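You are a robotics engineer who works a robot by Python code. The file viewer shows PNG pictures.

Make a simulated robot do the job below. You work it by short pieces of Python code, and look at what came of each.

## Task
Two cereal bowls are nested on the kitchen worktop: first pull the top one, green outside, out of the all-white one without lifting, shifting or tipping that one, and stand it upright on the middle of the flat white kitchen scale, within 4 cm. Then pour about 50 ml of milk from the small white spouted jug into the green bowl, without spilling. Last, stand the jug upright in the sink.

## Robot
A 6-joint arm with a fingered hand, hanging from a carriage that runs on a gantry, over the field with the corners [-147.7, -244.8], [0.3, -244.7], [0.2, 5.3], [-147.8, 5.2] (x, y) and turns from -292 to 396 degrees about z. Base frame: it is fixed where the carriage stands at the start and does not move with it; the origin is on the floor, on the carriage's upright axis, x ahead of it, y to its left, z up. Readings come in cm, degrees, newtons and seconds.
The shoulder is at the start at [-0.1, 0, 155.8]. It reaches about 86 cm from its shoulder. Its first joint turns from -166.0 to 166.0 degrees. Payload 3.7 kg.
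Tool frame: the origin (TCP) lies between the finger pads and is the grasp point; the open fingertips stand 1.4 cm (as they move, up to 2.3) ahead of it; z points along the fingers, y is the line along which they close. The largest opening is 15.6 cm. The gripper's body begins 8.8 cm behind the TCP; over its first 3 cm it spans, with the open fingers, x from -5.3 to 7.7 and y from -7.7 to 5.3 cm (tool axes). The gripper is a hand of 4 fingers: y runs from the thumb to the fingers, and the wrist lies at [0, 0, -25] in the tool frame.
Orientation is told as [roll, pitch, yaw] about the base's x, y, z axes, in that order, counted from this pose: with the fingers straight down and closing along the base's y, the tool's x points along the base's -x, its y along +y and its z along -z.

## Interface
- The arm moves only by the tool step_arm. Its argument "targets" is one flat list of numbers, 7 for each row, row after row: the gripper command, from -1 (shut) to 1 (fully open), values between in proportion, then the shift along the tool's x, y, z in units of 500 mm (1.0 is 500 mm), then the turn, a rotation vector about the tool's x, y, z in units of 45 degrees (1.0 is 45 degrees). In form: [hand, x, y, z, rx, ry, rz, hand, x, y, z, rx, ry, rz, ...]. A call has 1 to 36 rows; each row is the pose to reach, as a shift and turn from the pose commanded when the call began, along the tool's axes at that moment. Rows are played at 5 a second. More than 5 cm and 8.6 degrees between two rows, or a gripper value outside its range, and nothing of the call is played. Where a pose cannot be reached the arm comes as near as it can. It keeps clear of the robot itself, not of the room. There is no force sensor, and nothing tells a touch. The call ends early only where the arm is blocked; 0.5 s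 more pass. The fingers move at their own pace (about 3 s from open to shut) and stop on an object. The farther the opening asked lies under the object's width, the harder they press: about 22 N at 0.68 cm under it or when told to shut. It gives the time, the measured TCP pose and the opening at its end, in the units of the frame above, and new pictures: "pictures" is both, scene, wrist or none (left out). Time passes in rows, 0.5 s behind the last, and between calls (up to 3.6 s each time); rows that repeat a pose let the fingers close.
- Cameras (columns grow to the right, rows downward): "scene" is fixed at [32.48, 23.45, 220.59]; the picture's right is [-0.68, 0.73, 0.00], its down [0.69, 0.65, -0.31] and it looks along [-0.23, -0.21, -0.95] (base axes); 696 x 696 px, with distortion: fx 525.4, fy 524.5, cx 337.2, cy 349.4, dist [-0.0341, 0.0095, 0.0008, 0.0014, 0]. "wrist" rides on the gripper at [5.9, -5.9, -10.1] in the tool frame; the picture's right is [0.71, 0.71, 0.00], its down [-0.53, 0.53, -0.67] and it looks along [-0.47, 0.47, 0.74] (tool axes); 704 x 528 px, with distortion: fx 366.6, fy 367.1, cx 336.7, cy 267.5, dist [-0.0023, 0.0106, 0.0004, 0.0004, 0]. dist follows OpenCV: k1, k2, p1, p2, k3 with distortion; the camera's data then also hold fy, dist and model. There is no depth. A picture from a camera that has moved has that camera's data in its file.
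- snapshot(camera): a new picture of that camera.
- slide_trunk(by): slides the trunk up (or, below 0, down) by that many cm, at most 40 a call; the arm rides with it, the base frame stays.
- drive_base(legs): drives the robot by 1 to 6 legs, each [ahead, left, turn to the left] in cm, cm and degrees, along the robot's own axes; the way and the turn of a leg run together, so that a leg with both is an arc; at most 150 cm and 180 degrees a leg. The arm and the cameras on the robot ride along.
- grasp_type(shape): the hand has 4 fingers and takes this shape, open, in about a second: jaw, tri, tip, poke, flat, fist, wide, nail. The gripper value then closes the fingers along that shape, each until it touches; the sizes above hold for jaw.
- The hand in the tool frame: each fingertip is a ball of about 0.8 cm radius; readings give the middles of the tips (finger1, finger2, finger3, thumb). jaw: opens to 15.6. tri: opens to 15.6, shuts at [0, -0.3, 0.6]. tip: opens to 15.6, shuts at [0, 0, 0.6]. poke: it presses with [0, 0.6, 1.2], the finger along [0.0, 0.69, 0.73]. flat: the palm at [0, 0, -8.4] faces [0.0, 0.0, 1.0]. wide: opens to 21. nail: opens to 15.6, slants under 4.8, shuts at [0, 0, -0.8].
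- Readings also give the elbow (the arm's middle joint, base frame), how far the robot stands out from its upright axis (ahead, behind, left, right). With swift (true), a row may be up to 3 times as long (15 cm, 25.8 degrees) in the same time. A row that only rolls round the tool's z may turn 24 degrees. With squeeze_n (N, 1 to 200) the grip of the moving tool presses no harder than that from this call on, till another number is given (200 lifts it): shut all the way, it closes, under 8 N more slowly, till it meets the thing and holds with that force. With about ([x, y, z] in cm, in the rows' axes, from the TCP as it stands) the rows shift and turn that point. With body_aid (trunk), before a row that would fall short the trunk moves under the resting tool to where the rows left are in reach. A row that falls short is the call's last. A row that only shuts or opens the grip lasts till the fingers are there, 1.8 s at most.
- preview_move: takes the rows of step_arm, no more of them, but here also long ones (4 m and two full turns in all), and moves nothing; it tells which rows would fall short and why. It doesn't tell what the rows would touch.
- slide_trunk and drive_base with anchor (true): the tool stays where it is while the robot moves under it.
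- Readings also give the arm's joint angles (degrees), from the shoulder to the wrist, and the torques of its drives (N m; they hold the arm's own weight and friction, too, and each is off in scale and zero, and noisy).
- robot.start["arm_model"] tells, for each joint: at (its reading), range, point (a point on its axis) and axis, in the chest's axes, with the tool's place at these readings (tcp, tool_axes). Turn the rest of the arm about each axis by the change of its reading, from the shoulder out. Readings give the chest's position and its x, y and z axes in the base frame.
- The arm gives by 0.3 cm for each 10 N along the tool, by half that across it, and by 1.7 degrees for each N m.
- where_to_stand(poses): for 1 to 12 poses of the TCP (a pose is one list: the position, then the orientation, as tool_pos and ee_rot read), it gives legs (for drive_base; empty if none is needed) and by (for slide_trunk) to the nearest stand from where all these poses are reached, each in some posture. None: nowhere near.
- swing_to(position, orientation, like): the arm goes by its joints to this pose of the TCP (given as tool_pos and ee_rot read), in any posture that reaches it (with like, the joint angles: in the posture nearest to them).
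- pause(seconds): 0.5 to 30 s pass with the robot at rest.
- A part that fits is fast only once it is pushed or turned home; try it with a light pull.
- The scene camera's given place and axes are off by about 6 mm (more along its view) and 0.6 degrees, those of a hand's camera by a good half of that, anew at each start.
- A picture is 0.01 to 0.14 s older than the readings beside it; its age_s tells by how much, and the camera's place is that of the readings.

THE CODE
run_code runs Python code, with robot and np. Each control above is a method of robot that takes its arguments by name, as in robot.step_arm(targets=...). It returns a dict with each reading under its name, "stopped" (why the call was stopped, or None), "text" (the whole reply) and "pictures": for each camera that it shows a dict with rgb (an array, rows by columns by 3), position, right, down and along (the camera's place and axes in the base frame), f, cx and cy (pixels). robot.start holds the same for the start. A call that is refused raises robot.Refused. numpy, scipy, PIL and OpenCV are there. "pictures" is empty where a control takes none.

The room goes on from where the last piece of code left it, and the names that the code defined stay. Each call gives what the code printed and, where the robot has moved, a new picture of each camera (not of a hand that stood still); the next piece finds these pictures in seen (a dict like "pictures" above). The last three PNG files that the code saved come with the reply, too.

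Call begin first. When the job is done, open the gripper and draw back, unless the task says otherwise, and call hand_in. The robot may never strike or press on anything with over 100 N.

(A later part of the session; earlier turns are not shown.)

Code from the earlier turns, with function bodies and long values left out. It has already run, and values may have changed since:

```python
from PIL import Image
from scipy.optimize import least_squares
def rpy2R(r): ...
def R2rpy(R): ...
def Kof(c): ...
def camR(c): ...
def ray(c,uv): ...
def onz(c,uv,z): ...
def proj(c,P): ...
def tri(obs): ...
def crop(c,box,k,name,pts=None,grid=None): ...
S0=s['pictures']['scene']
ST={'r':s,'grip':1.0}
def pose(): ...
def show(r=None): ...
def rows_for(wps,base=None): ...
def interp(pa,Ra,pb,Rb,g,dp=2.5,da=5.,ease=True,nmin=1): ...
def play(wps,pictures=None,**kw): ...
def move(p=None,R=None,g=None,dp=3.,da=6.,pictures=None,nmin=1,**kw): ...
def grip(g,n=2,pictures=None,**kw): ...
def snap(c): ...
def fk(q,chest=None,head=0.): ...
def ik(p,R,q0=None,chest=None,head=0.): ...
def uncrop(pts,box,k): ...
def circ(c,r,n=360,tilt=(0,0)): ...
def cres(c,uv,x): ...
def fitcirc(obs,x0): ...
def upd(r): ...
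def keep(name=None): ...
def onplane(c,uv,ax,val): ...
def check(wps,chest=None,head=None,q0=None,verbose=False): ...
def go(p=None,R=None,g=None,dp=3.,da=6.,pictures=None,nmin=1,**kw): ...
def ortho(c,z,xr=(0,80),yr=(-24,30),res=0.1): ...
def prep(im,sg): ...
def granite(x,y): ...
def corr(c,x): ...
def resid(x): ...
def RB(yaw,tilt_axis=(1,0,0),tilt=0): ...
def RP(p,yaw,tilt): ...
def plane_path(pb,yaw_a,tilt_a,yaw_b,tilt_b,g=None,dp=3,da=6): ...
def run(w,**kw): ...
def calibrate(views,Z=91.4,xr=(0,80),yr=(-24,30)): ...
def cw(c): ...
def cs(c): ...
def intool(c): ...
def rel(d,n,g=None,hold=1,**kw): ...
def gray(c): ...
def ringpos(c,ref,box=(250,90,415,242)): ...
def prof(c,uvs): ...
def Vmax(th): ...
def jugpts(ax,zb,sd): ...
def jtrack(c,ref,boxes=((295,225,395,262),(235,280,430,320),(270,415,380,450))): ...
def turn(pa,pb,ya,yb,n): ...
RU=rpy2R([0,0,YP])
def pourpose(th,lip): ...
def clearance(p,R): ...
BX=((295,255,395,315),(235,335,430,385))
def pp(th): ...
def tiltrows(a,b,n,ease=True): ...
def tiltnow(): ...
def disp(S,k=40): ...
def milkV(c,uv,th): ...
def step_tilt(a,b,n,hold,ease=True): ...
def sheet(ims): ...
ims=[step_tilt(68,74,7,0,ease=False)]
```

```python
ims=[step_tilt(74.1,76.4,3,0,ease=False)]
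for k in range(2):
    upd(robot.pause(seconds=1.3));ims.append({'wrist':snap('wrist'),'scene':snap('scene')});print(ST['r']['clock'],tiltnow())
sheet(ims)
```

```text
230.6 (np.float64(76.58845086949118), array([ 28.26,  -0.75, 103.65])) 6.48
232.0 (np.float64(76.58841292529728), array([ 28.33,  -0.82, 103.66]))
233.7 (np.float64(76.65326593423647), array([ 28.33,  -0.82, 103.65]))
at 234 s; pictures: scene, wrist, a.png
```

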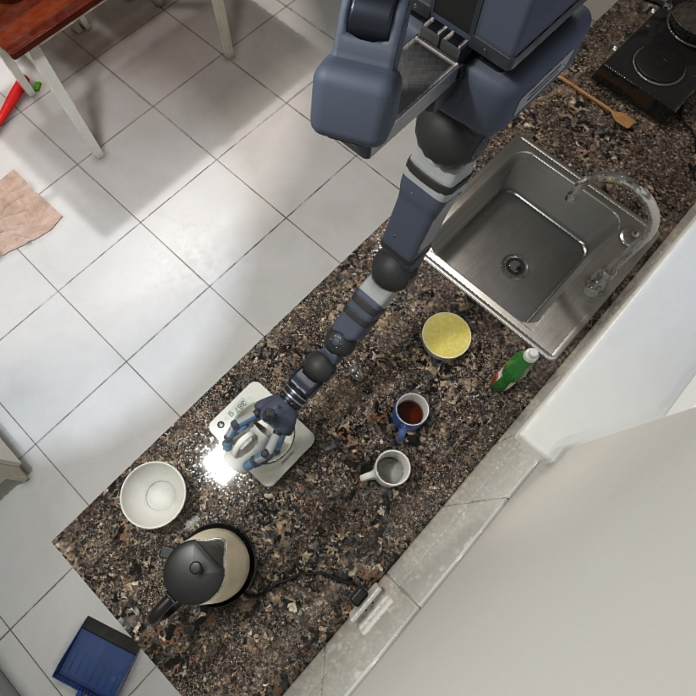

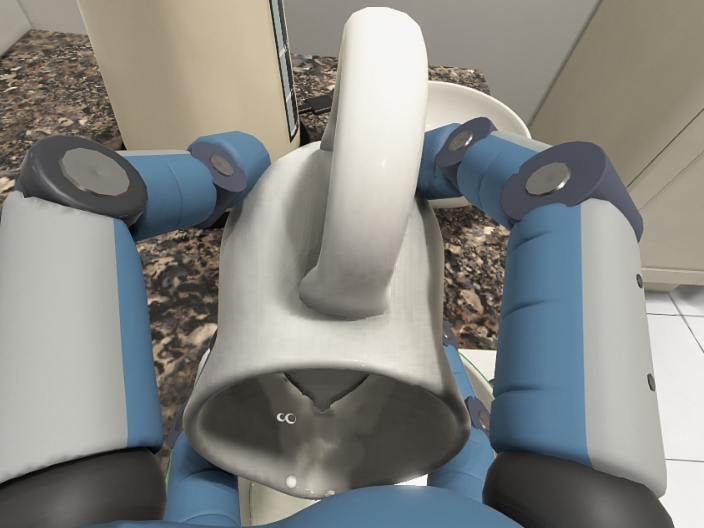

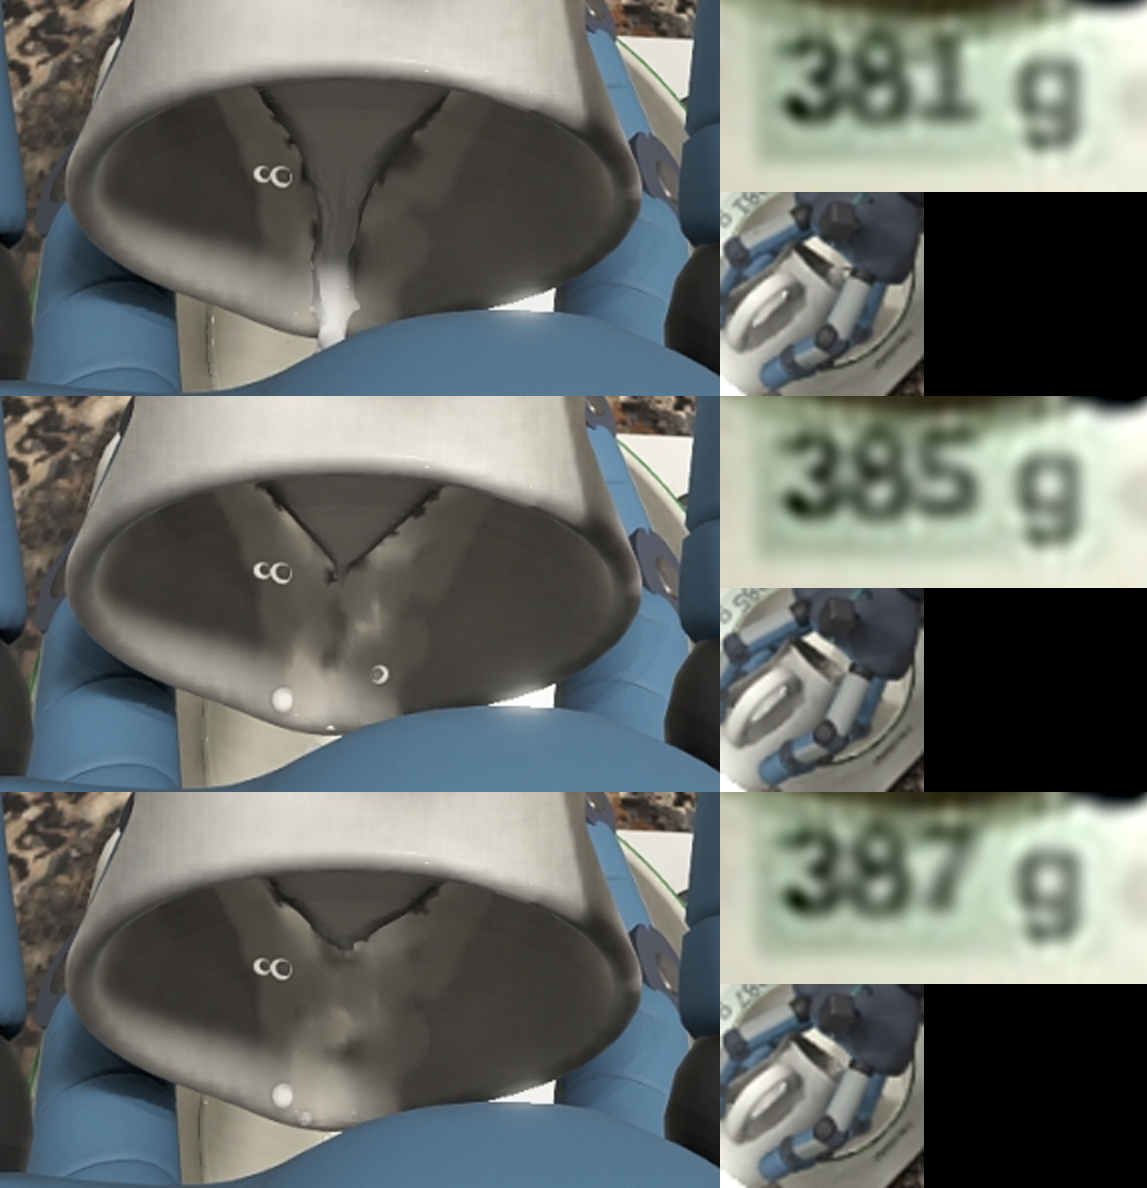

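```python
r=run(tiltrows(76.6,50,10)+tiltrows(50,50,5),pictures='both');ims=[r['pictures']];print(tiltnow())
r=run(tiltrows(50,0,24)+tiltrows(0,0,4),pictures='both');ims.append(r['pictures']);show()
r=go((14,-0.8,107),RU,dp=1.5,pictures='both');ims.append(r['pictures']);show()
sheet(ims)
crop(ims[-1]['scene'],(195,365,335,505),8,'b.png')
```

```text
(np.float64(49.695552109685934), array([ 28.18,  -0.87, 106.62]))
{'clock': 245.8, 'tool_pos': [32.27, -1.06, 106.28], 'ee_rot': [-0.5, -0.1, 139.7], 'width': 6.47, 'joint angles': [1.5, 38.7, 0.0, 47.9, -4.8, -86.3, 133.8], 'elbow': [6.08, -0.87, 136.62], 'chest position': [-17.92, -0.74, 160.63], 'stopped': None}
Traceback (most recent call last):
  File "code41", line 4, in <module>
    r=go((14,-0.8,107),RU,dp=1.5,pictures='both');ims.append(r['pictures']);show()
  File "code7", line 17, in go
    if worst>0.3: raise Exception('unreachable %.2f %s'%(worst,qs[-1]))
                  ^^^^^^^^^^^^^^^^^^^^^^^^^^^^^^^^^^^^^^^^^^^^^^^^^^^^^
Exception: unreachable 2.80 [   0.6     3.56    0.    104.84    0.   -108.41  130.19]
at 246 s; pictures: scene, wrist
```

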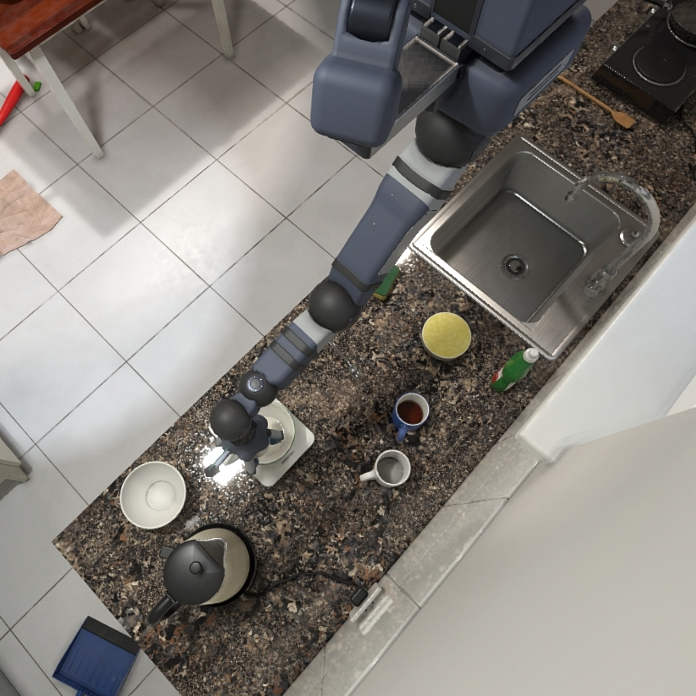

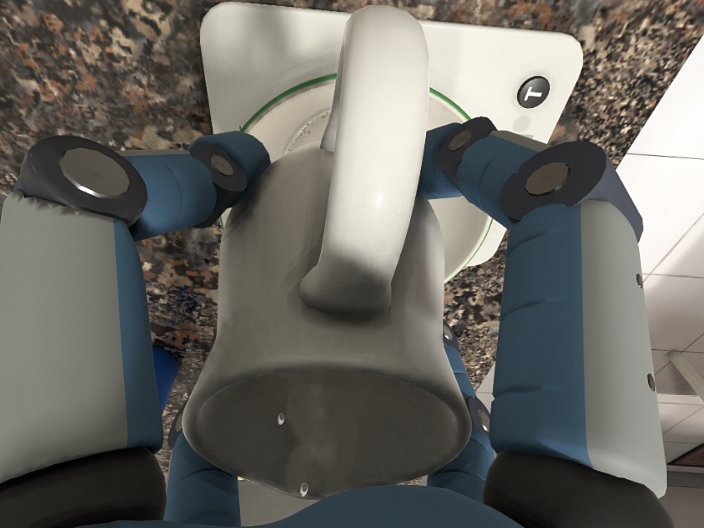

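```python
r=upd(robot.drive_base(legs=[[-22,-6,0]]));show();print(r['robot x, y, heading'])
S=snap('scene');crop(S,(195,365,335,505),8,'a.png')
Image.fromarray(disp(S,80)).save('b.png')
S0c=cs(S0)
print('sink outer',onz(S0c,uncrop([(485,105),(38,540),(603,1000),(1035,490)],(400,110),4),91.3))
print('sink inner',onz(S0c,uncrop([(440,200),(150,470),(160,600),(480,838),(560,835),(875,480),(840,395),(540,175)],(400,110),4),91.3))
for z in (70,73,76,79): print(z,'drain',onz(S0c,uncrop([(462,628)],(400,110),4),z),'floor edge',onz(S0c,uncrop([(470,342),(715,520),(400,330),(185,560),(725,610),(530,830)],(400,110),4),z)[:,:2].ravel())
print('tap base',onz(S0c,uncrop([(775,700)],(400,110),4),92))
crop(S0,(400,125,680,375),4.2,'c.png',grid=20)
```

```text
{'clock': 247.7, 'tool_pos': [9.98, -7.21, 106.14], 'ee_rot': [-0.4, 0.0, 139.9], 'width': 6.47, 'joint angles': [1.4, 38.7, 0.0, 47.9, -4.8, -86.3, 133.8], 'elbow': [-16.09, -7.38, 136.56], 'chest position': [-40.33, -6.83, 160.71], 'stopped': None}
[-40.48, -6.92, 0.4]
sink outer [[-87.2  -11.25  91.3 ]
 [-35.49 -11.59  91.3 ]
 [-35.08  36.93  91.3 ]
 [-87.43  37.26  91.3 ]]
sink inner [[-77.82  -8.48  91.3 ]
 [-45.16  -9.48  91.3 ]
 [-37.7   -2.44  91.3 ]
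 [-38.67  24.29  91.3 ]
 [-42.51  28.06  91.3 ]
 [-80.12  28.45  91.3 ]
 [-84.32  22.7   91.3 ]
 [-84.85  -4.41  91.3 ]]
70 drain [-63.93  12.51  70.  ] floor edge [-86.08  -3.18 -86.24  21.73 -82.93  -8.2  -53.41  -7.53 -79.94  27.05 -53.55  26.88]
73 drain [-62.02  12.73  73.  ] floor edge [-83.72  -2.65 -83.88  21.76 -80.64  -7.57 -51.7   -6.92 -77.71  26.98 -51.85  26.81]
76 drain [-60.1   12.95  76.  ] floor edge [-81.36  -2.12 -81.52  21.79 -78.34  -6.94 -50.    -6.3  -75.47  26.9  -50.14  26.74]
79 drain [-58.19  13.16  79.  ] floor edge [-79.01  -1.59 -79.16  21.83 -76.05  -6.31 -48.29  -5.68 -73.24  26.83 -48.43  26.67]
tap base [-60.23  32.92  92.  ]
at 248 s; pictures: scene, wrist, a.png, b.png, c.png
```

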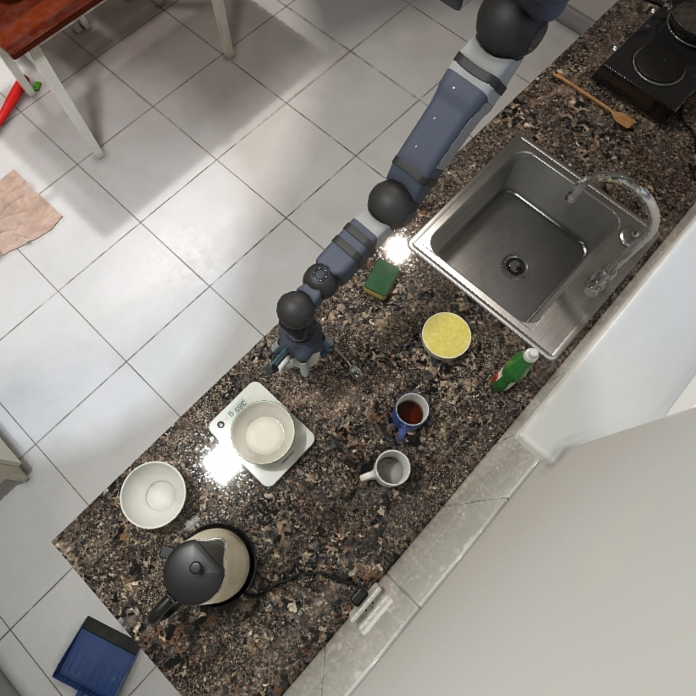

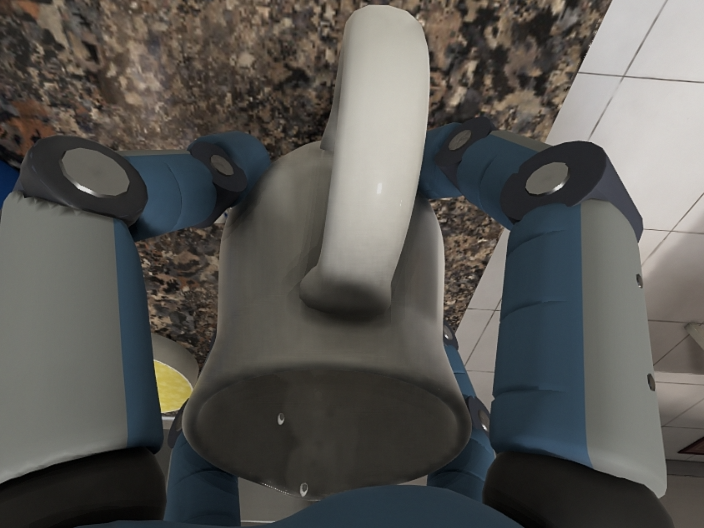

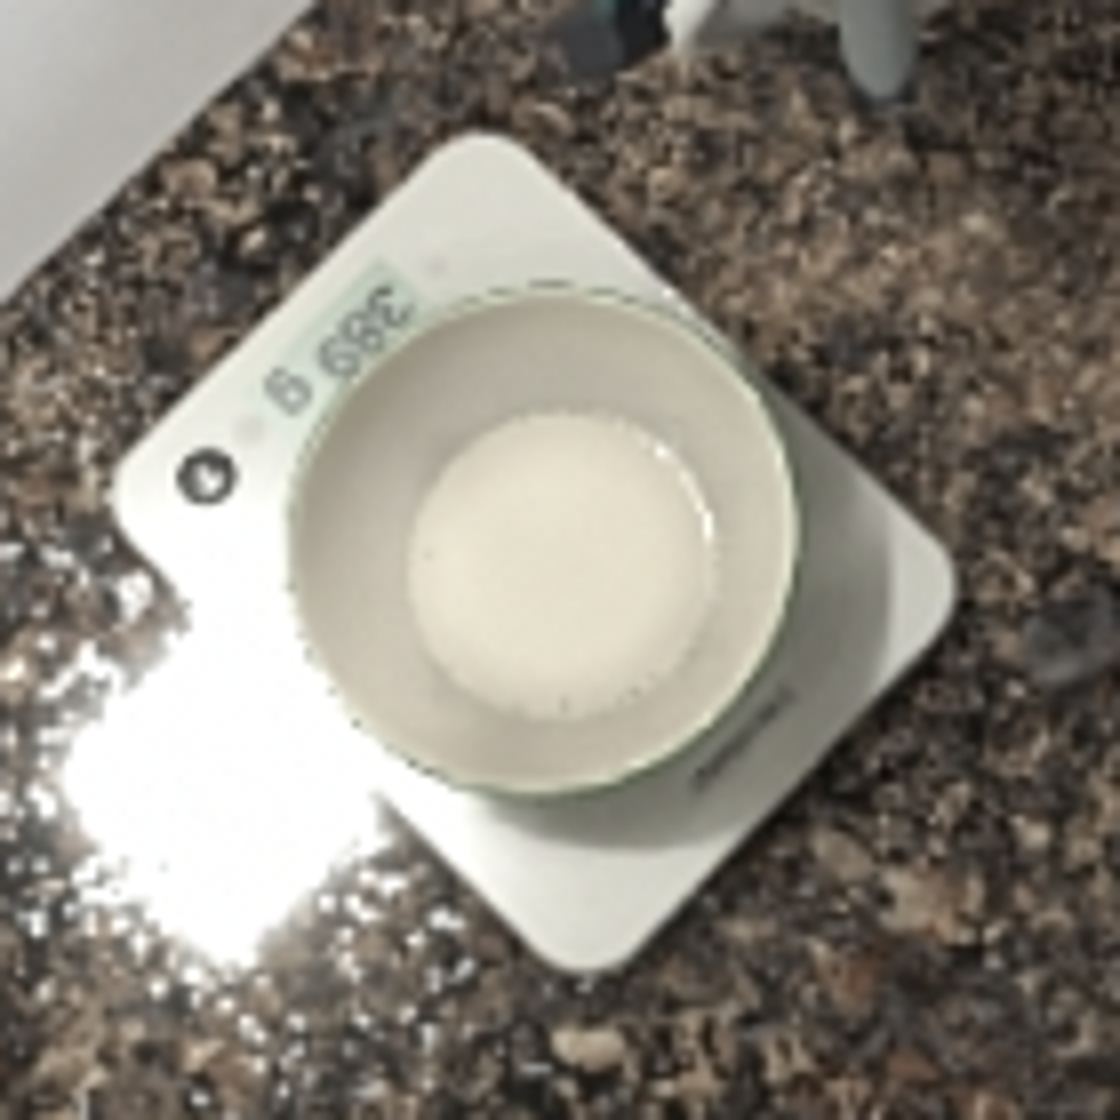

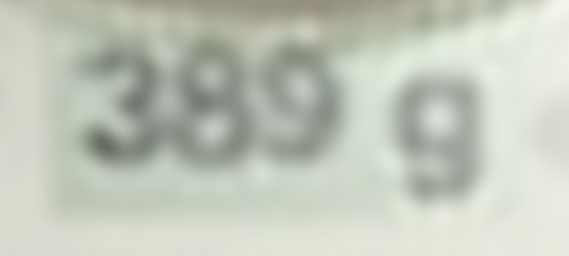

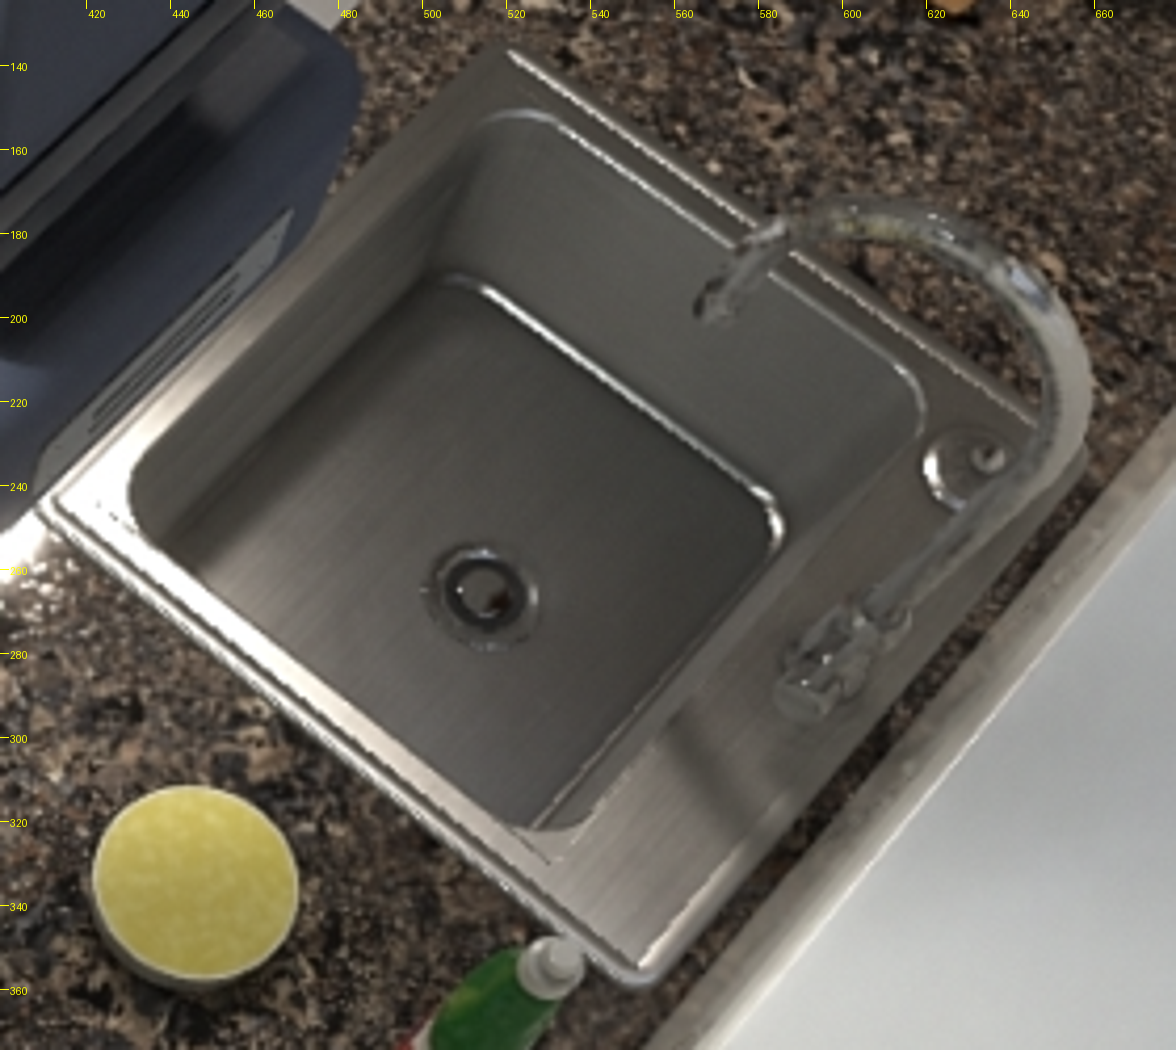

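```python
tp=uncrop([(880,600),(950,535),(1030,465),(1066,400),(1055,335),(1020,285),(960,243),(890,220),(820,218),(765,237),(735,270),(712,305)],(400,125),4.2)
def tap(x):
    x0,y0,psi,Rr,zc=x;u=np.array([np.sin(np.radians(psi)),-np.cos(np.radians(psi)),0]);b=np.array([x0,y0,0.])
    a=np.linspace(0,np.pi,200)[:,None];ez=np.array([0,0,1.])
    return np.vstack([b+np.linspace(92,zc,200)[:,None]*ez,b+u*Rr*(1-np.cos(a))+ez*(zc+Rr*np.sin(a)),b+2*Rr*u+ez*np.linspace(zc,zc-6,60)[:,None]])
for psi0 in (-30,0,30):
    o=least_squares(lambda x:np.r_[np.linalg.norm(proj(S0c,tap(x))[None]-tp[:,None],axis=2).min(1),(x[0]+61.2)/1.,(x[1]-33)/1.],[-61.2,33,psi0,10,116],diff_step=1e-2,x_scale=[1,1,5,1,1])
    print(o.x,np.round(o.cost,2),tap(o.x)[399])
p,R=pose()
print(robot.where_to_stand(poses=[[-50,3,78,0,0,-130]])['text'])
```

```text
[-63.61  33.02  -2.07   9.71 113.61] 10.64 [-64.31  13.62 113.61]
[-62.99  32.85  -1.47   9.57 114.54] 7.81 [-63.48  13.73 114.54]
[-61.08  32.38   5.99   9.28 118.07] 2.58 [-59.14  13.93 118.07]
legs: []
by: -20.0
at 248 s; pictures: scene, wrist
```

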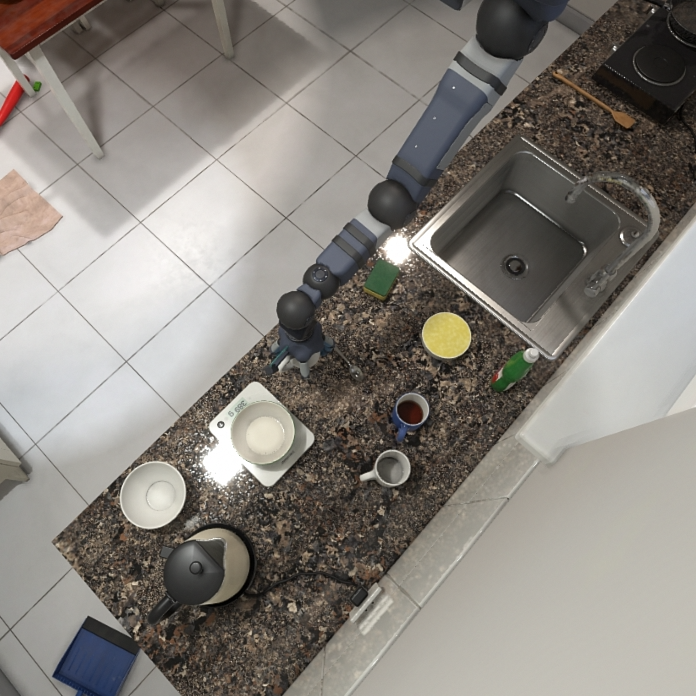

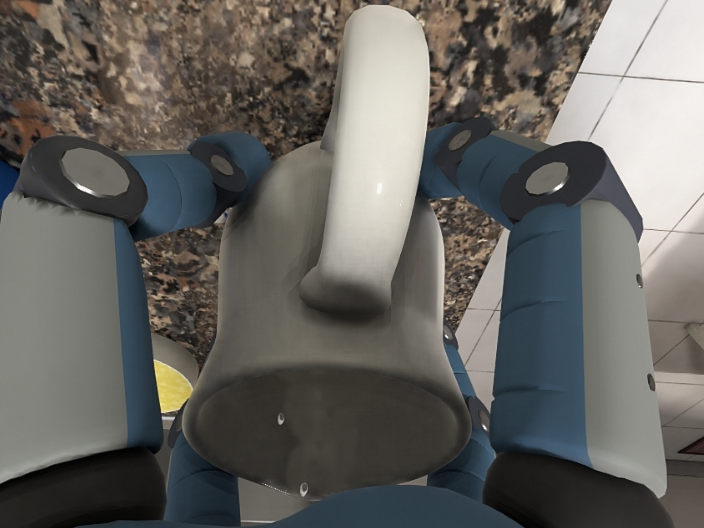

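```python
JH4=cw(keep())
ch=np.array(ST['r']['chest position'])
r=upd(robot.drive_base(legs=[[(-49-ch[0])/2,(-51-ch[1])/2,0]]*2));show();print(r['robot x, y, heading'])
r=upd(robot.drive_base(legs=[[0,0,20]]));show();print(r['robot x, y, heading'],jtrack(snap('wrist'),JH4,BX))
r=upd(robot.drive_base(legs=[[0,0,20],[0,0,20]]));show();print(r['robot x, y, heading'],r['width'])
keep()
```

```text
{'clock': 250.9, 'tool_pos': [1.77, -51.31, 106.25], 'ee_rot': [-0.4, 0.1, 140.2], 'width': 6.47, 'joint angles': [1.5, 38.7, 0.0, 47.9, -4.9, -86.3, 133.9], 'elbow': [-24.9, -51.75, 136.61], 'chest position': [-48.68, -51.49, 160.73], 'stopped': None}
[-48.7, -51.61, 0.6]
{'clock': 252.5, 'tool_pos': [-1.61, -33.31, 106.11], 'ee_rot': [-0.3, 0.0, 161.2], 'width': 6.48, 'joint angles': [1.4, 38.6, 0.0, 48.0, -4.4, -86.4, 133.6], 'elbow': [-26.29, -43.11, 136.57], 'chest position': [-48.67, -51.48, 160.73], 'stopped': None}
[-48.41, -51.33, 21.7] [0.13 0.19 0.88 0.93 0.75 0.94]
{'clock': 255.2, 'tool_pos': [-24.08, -7.43, 106.19], 'ee_rot': [-0.3, 0.0, -159.1], 'width': 6.48, 'joint angles': [1.4, 38.6, 0.0, 48.0, -4.4, -86.4, 133.6], 'elbow': [-36.62, -30.97, 136.38], 'chest position': [-48.66, -51.48, 160.73], 'stopped': None}
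[-48.85, -51.28, 61.7] 6.48
at 255 s; pictures: scene, wrist
```

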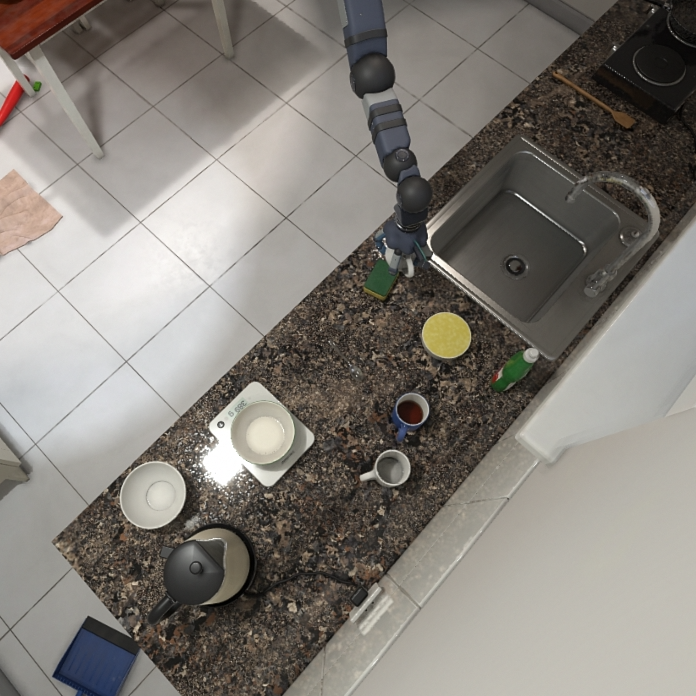

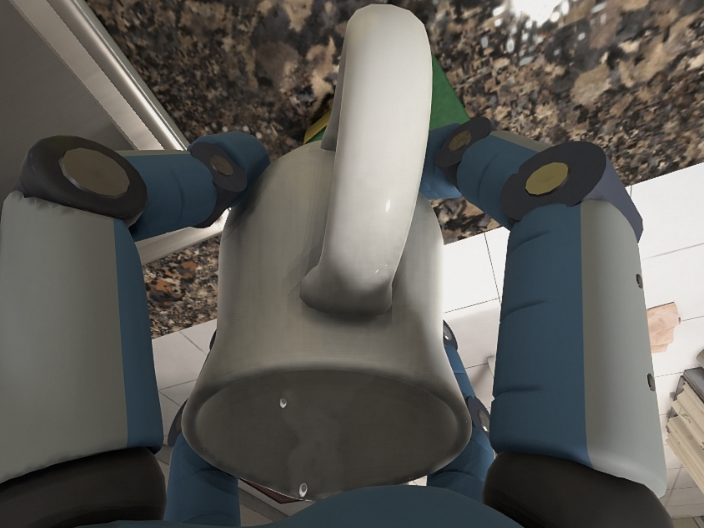

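```python
r=upd(robot.drive_base(legs=[[0,0,15],[0,0,14]]));show();print(r['robot x, y, heading'],r['width'])
K1=cw(keep('a.png'))
```

```text
{'clock': 257.4, 'tool_pos': [-47.94, -1.09, 106.28], 'ee_rot': [-0.3, 0.0, -130.6], 'width': 6.47, 'joint angles': [1.4, 38.5, 0.0, 48.2, -4.6, -86.5, 133.7], 'elbow': [-48.07, -27.52, 136.52], 'chest position': [-48.66, -51.48, 160.73], 'stopped': None}
[-48.57, -51.17, 90.0] 6.47
at 257 s; pictures: scene, wrist, a.png
```

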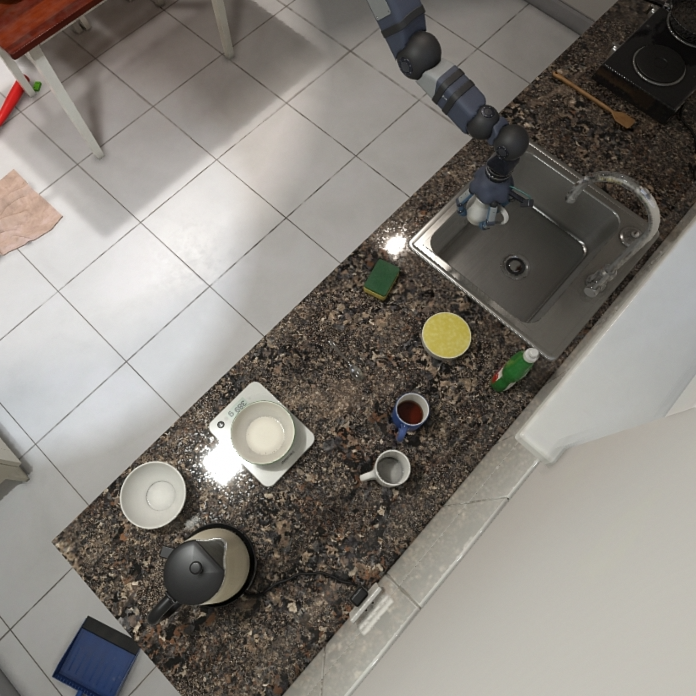

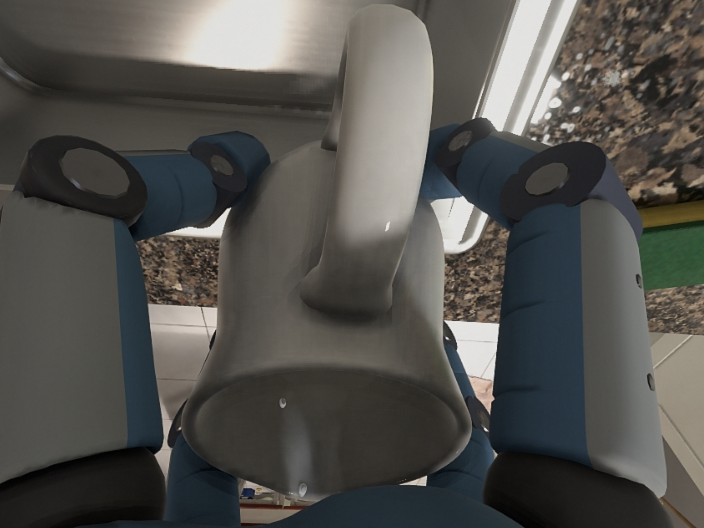

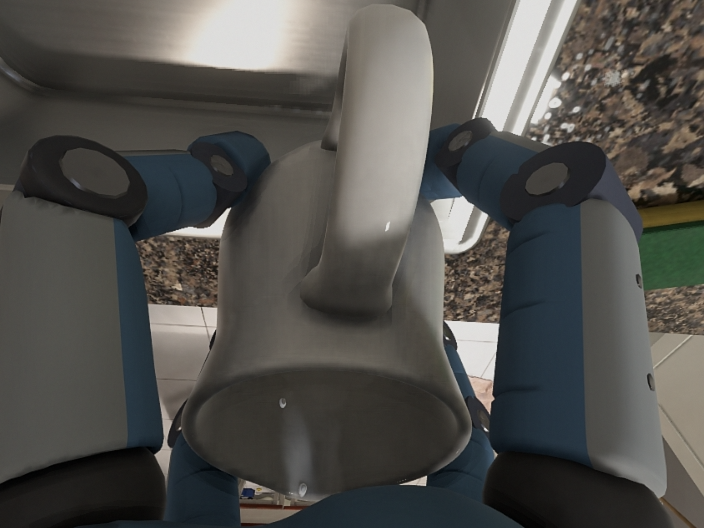

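```python
for y in (-8.5,-7.5,-6.5): print(y,[onplane(K1,uv,1,y) for uv in ((50,91),(180,101),(320,108))])
print('corner',tri([(K1,(18,80)),(S0c,uncrop([(445,278)],(400,125),4.2)[0])]))
r=upd(robot.drive_base(legs=[[3.8,1.3,0]]));show()
upd(robot.slide_trunk(by=-10));show();K2=cw(keep())
upd(robot.slide_trunk(by=-10));show();K3=cw(keep());print(ST['r']['joint torques'])
crop(K2,(0,0,704,264),1.8,'a.png',grid=20);crop(K3,(0,0,704,264),1.8,'b.png',grid=20)
```

```text
-8.5 [array([-81.57,  -8.5 ,  70.6 ]), array([-66.64,  -8.5 ,  70.35]), array([-49.83,  -8.5 ,  68.95])]
-7.5 [array([-79.44,  -7.5 ,  73.55]), array([-65.47,  -7.5 ,  73.32]), array([-49.74,  -7.5 ,  72.  ])]
-6.5 [array([-77.31,  -6.5 ,  76.5 ]), array([-64.3 ,  -6.5 ,  76.29]), array([-49.65,  -6.5 ,  75.06])]
corner (array([-80.14,  -5.81,  76.14]), [array([1.7, 0. ]), array([ 0.3, -0.3])])
{'clock': 258.5, 'tool_pos': [-49.28, 2.65, 106.18], 'ee_rot': [-0.3, 0.0, -130.6], 'width': 6.47, 'joint angles': [1.4, 38.6, 0.0, 48.1, -4.8, -86.5, 133.8], 'elbow': [-49.2, -23.53, 136.47], 'chest position': [-49.86, -47.6, 160.77], 'stopped': None}
{'clock': 260.3, 'tool_pos': [-49.22, 2.54, 96.24], 'ee_rot': [-0.3, 0.0, -130.6], 'width': 6.47, 'joint angles': [1.4, 38.5, 0.0, 48.4, -4.6, -86.6, 133.7], 'elbow': [-49.36, -23.86, 125.93], 'chest position': [-49.89, -47.62, 150.67], 'stopped': None}
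{'clock': 262.1, 'tool_pos': [-49.25, 2.68, 86.31], 'ee_rot': [-0.4, 0.1, -130.7], 'width': 6.47, 'joint angles': [1.5, 38.5, 0.0, 48.3, -5.0, -86.5, 134.0], 'elbow': [-49.43, -23.55, 116.38], 'chest position': [-49.93, -47.61, 140.72], 'stopped': None}
[0.56, 22.21, -0.09, 8.29, -0.11, 0.09, 0.09]
at 262 s; pictures: scene, wrist, a.png, b.png
```

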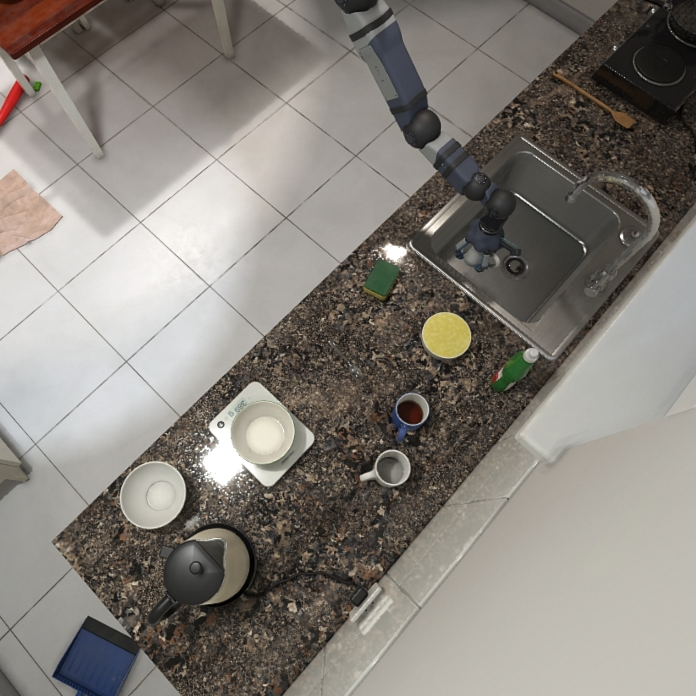

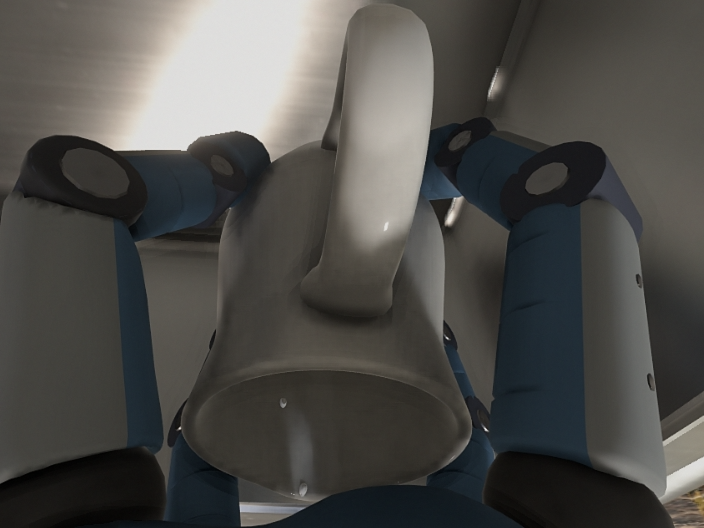

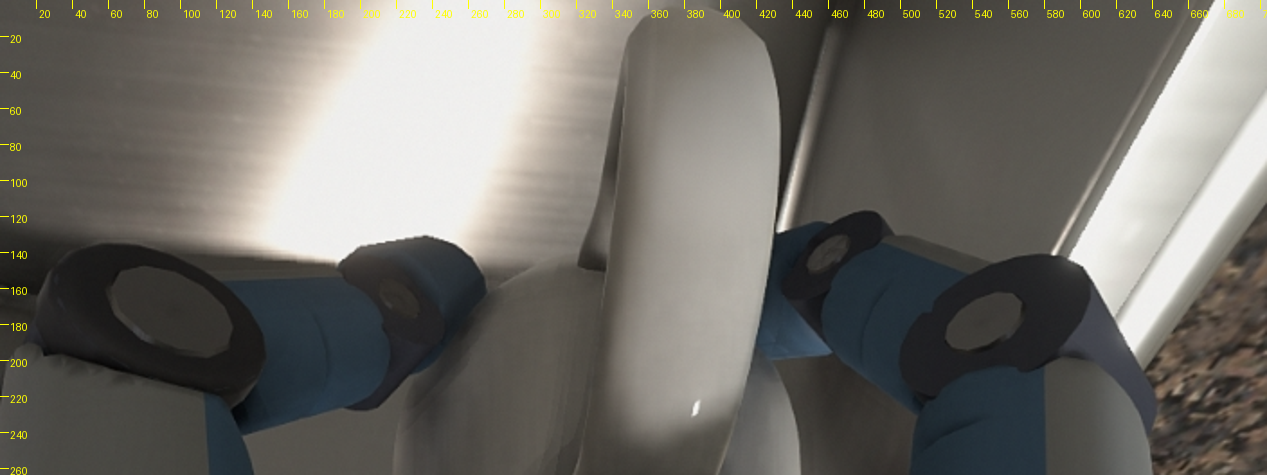

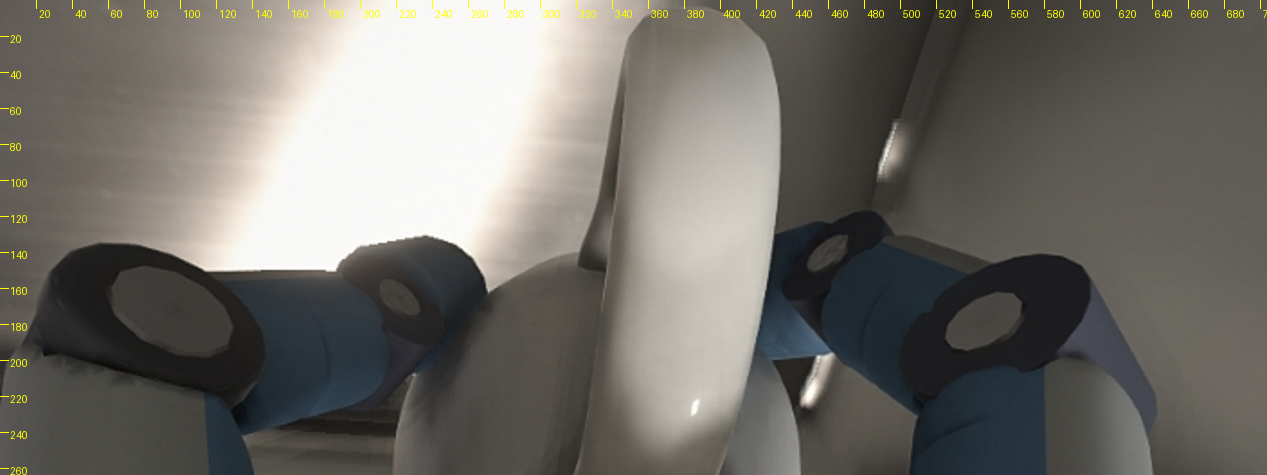

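```python
def linetri(obs,ax):
    # line along base axis ax; solve the two other coordinates
    A=[];b=[];o_=[i for i in range(3) if i!=ax]
    for c,uvs in obs:
        for d in ray(c,uvs):
            n=np.array([d[o_[1]],-d[o_[0]]]);n/=np.linalg.norm(n);A.append(n);b.append(n@np.array(c['position'])[o_])
    x=np.linalg.lstsq(np.array(A),np.array(b),rcond=None)[0];return x,np.array(A)@x-np.array(b)
print('right edge (x,z)',linetri([(K2,[(457,12),(433,118)]),(K3,[(520,3),(485,105)])],1))
print('front edge (y,z)',linetri([(K1,[(180,101),(120,96)]),(K3,[(180,241),(210,243)])],0))
def enh(c,box,k,name,gain=3):
    d=dict(c);d['rgb']=np.clip(c['rgb'].astype(float)*gain,0,255).astype(np.uint8);crop(d,box,k,name,grid=10)
enh(K1,(0,40,340,140),3.5,'a.png');enh(K3,(130,200,240,270),8,'b.png');enh(K3,(430,0,560,130),7,'c.png',2.2)
```

```text
right edge (x,z) (array([-41.65,  76.69]), array([-0.06,  0.06,  0.03, -0.03]))
front edge (y,z) (array([-7.25, 74.03]), array([-0.01,  0.01,  0.01, -0.01]))
at 262 s; pictures: a.png, b.png, c.png
```

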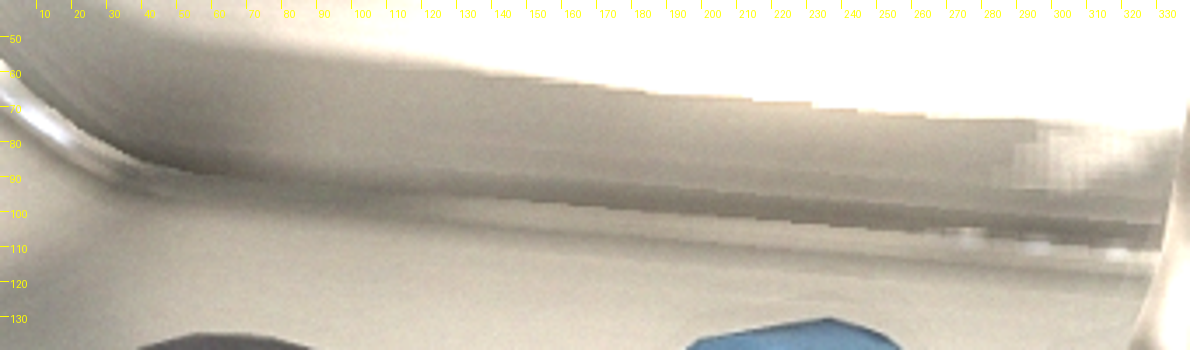

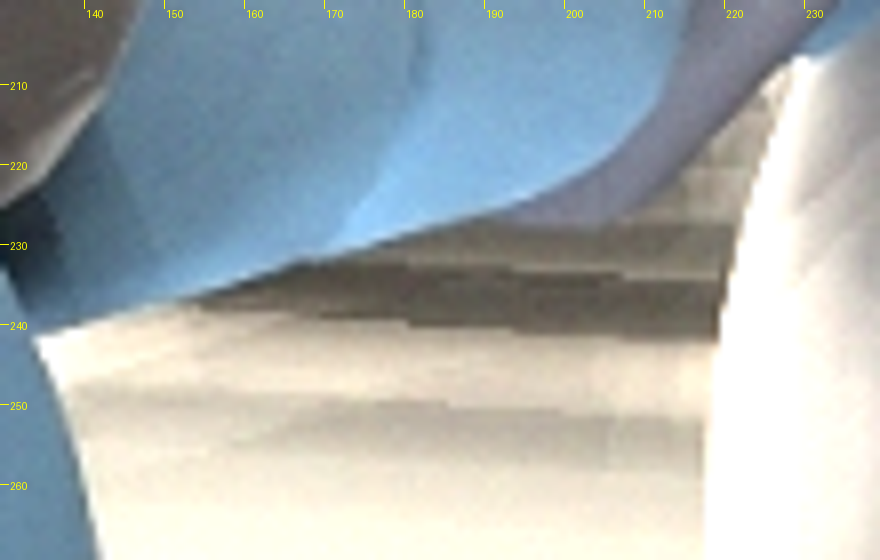

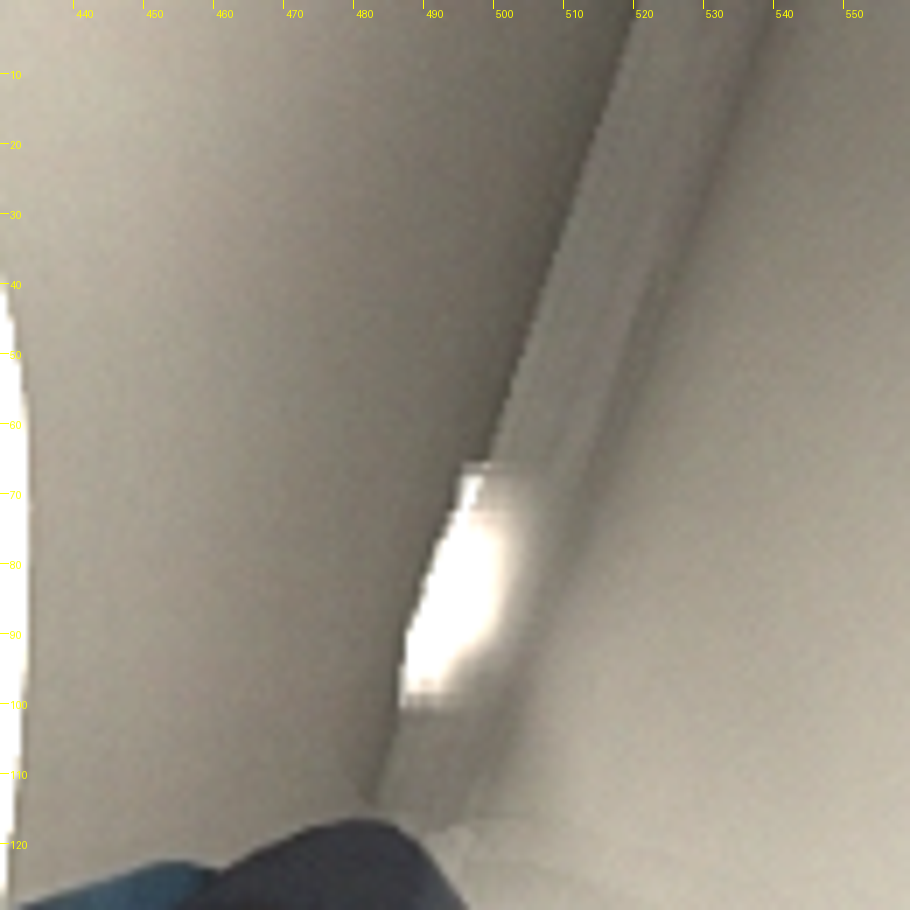

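```python
upd(robot.slide_trunk(by=-11,anchor=True));show()
upd(robot.slide_trunk(by=-4.5));show()
RS=rpy2R([0,0,-130.6])
def mv(p,n,**kw):
    pa,Ra=pose();return play(interp(pa,Ra,np.array(p,float),RS,ST['grip'],nmin=n),**kw)
r=mv((-49.8,2.7,81.2),5,pictures='wrist');show();ref=r['pictures']['wrist'];T0=[r['joint torques']];print(T0)
z=81.2
for k in range(16):
    z-=0.3
    r=mv((-49.8,2.7,z),2,pictures='wrist');jt=jtrack(r['pictures']['wrist'],ref,BX);tq=r['joint torques']
    print(round(z,2),r['tool_pos'],r['ee_rot'],tq[1],tq[3],jt,r['width'])
    m=np.median(np.array(T0),0)
    if (m[1]-tq[1])+(m[3]-tq[3])>2.6 or np.nanmax(np.abs(jt[[1,4]]))>3.5: print('contact?');break
    T0.append(tq)
```

```text
!! out of reach, approached as far as the arm can: row 1
{'clock': 263.9, 'tool_pos': [-49.28, 2.64, 86.33], 'ee_rot': [-0.4, 0.1, -130.7], 'width': 6.44, 'joint angles': [6.9, 42.8, 0.0, 47.1, -47.3, -89.6, 171.0], 'elbow': [-46.85, -21.84, 114.97], 'chest position': [-49.94, -47.6, 137.37], 'stopped': None}
{'clock': 265.0, 'tool_pos': [-49.41, 2.7, 81.81], 'ee_rot': [-0.4, 0.0, -130.7], 'width': 6.47, 'joint angles': [6.7, 42.5, 0.0, 47.3, -45.4, -89.5, 169.2], 'elbow': [-46.93, -22.28, 110.44], 'chest position': [-49.89, -47.67, 133.08], 'stopped': None}
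{'clock': 267.1, 'tool_pos': [-49.78, 2.71, 81.13], 'ee_rot': [0.1, -0.2, -130.6], 'width': 6.45, 'joint angles': [4.8, 41.0, 0.0, 48.8, -33.9, -90.0, 159.6], 'elbow': [-48.02, -22.88, 109.45], 'chest position': [-49.89, -47.67, 133.09], 'stopped': None}
[[0.13, 21.32, -0.04, 8.33, 0.01, -0.12, 0.05]]
80.9 [-49.82, 2.63, 80.87] [0.1, -0.2, -130.6] 21.52 8.55 [0.01 0.05 0.99 0.02 0.01 0.99] 6.45
80.6 [-49.86, 2.7, 80.57] [-0.2, 0.4, -130.8] 20.59 8.39 [ 0.29  0.29  0.96 -0.27 -0.03  0.98] 6.49
80.3 [-49.72, 2.67, 80.38] [0.0, -0.1, -130.2] 22.09 8.1 [ 0.36  0.4   0.95 -0.29 -0.03  0.98] 6.46
80.0 [-49.79, 2.7, 79.88] [-0.1, 0.0, -130.9] 20.77 8.43 [ 0.4   0.5   0.94 -0.36 -0.09  0.96] 6.46
79.7 [-49.84, 2.78, 79.75] [0.0, 0.0, -130.2] 21.02 8.71 [ 0.09  0.54  0.95 -0.45 -0.02  0.96] 6.46
79.4 [-49.63, 2.72, 79.46] [0.1, 0.0, -130.8] 22.19 7.91 [ 0.13  0.61  0.94 -0.31  0.01  0.95] 6.46
79.1 [-49.96, 2.74, 79.2] [0.1, 0.0, -130.8] 21.53 8.3 [-0.58  0.4   0.94 -0.23 -0.05  0.95] 6.46
78.8 [-49.74, 2.74, 78.69] [0.1, 0.0, -130.8] 21.97 8.8 [-0.18 -0.68  0.94 -0.3  -0.07  0.94] 6.46
78.5 [-49.84, 2.68, 78.57] [0.0, 0.0, -130.2] 20.98 8.47 [ 0.05  0.11  0.97 -0.26 -0.11  0.87] 6.46
78.2 [-49.94, 2.66, 78.12] [-0.2, 0.0, -130.6] 21.49 7.75 [ 0.27  0.43  0.94 -0.45  0.64  0.75] 6.46
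77.9 [-49.78, 2.69, 77.86] [-0.2, 0.0, -130.6] 20.67 8.05 [ 0.28  0.44  0.94 -0.46  0.74  0.72] 6.46
77.6 [-49.61, 2.58, 77.71] [0.3, -0.1, -130.7] 20.98 8.48 [ 0.28  0.46  0.94 -0.17  0.84  0.7 ] 6.46
77.3 [-49.82, 2.95, 77.37] [-0.1, 0.1, -130.6] 20.47 8.26 [ 1.04  0.77  0.93 -8.23  2.88  0.68] 6.46
77.0 [-49.91, 2.8, 77.19] [-0.2, 0.1, -130.6] 16.86 5.01 [ 1.91  0.79  0.91 -8.92  3.96  0.67] 6.47
contact?
at 278 s; pictures: scene, wrist
```

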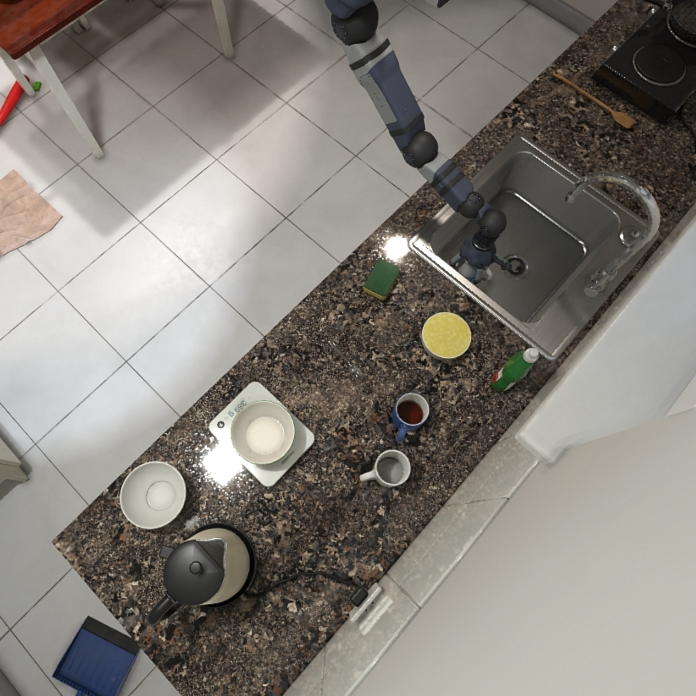

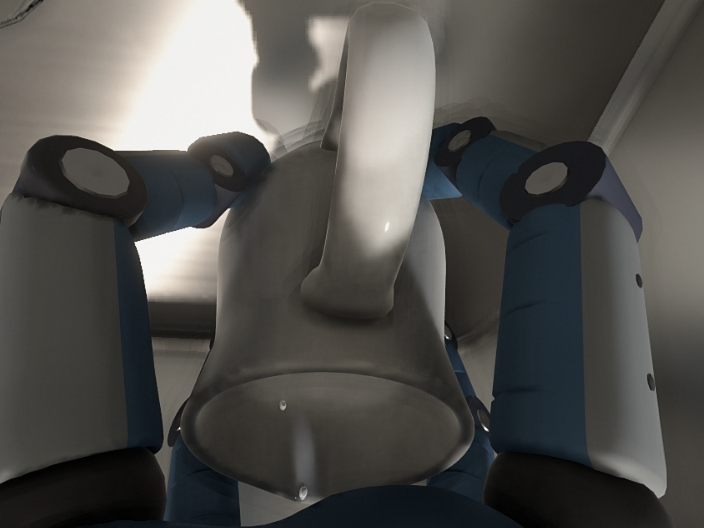

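```python
show()
ref=snap('wrist')
r=grip(-0.05,2,pictures='wrist');print(r['width'],r['tool_pos'],jtrack(r['pictures']['wrist'],ref,BX),r['joint torques'])
r=grip(0.45,3,pictures='wrist');print(r['width'],r['tool_pos'],jtrack(r['pictures']['wrist'],ref,BX),r['joint torques'],r['fingertips'])
show()
```

```text
{'clock': 277.8, 'tool_pos': [-49.91, 2.8, 77.19], 'ee_rot': [-0.2, 0.1, -130.6], 'width': 6.47, 'joint angles': [0.3, 39.5, 0.0, 44.0, -1.3, -83.3, 131.5], 'elbow': [-49.95, -23.16, 108.81], 'chest position': [-49.91, -47.51, 132.8], 'stopped': None}
7.41 [-49.76, 2.57, 76.91] [-0.06  9.09  0.69 -0.2  18.22  0.88] [0.93, 20.19, -0.36, 6.57, -0.11, 0.06, 0.01]
10.76 [-49.76, 2.59, 76.92] [-0.08  9.13  0.7  -0.08 17.99  0.88] [0.52, 20.27, -0.04, 7.17, -0.15, -0.02, 0.04] [[6.35, -0.08, 0.58], [0.05, 6.46, 0.63], [-6.41, 0.03, 0.61], [0.06, -6.48, 0.54]]
{'clock': 284.8, 'tool_pos': [-49.76, 2.59, 76.92], 'ee_rot': [-0.2, 0.1, -130.6], 'width': 10.76, 'joint angles': [0.2, 39.5, 0.0, 43.1, -0.9, -82.6, 131.2], 'elbow': [-49.95, -23.16, 108.81], 'chest position': [-49.92, -47.53, 132.78], 'stopped': None}
at 285 s; pictures: scene, wrist
```

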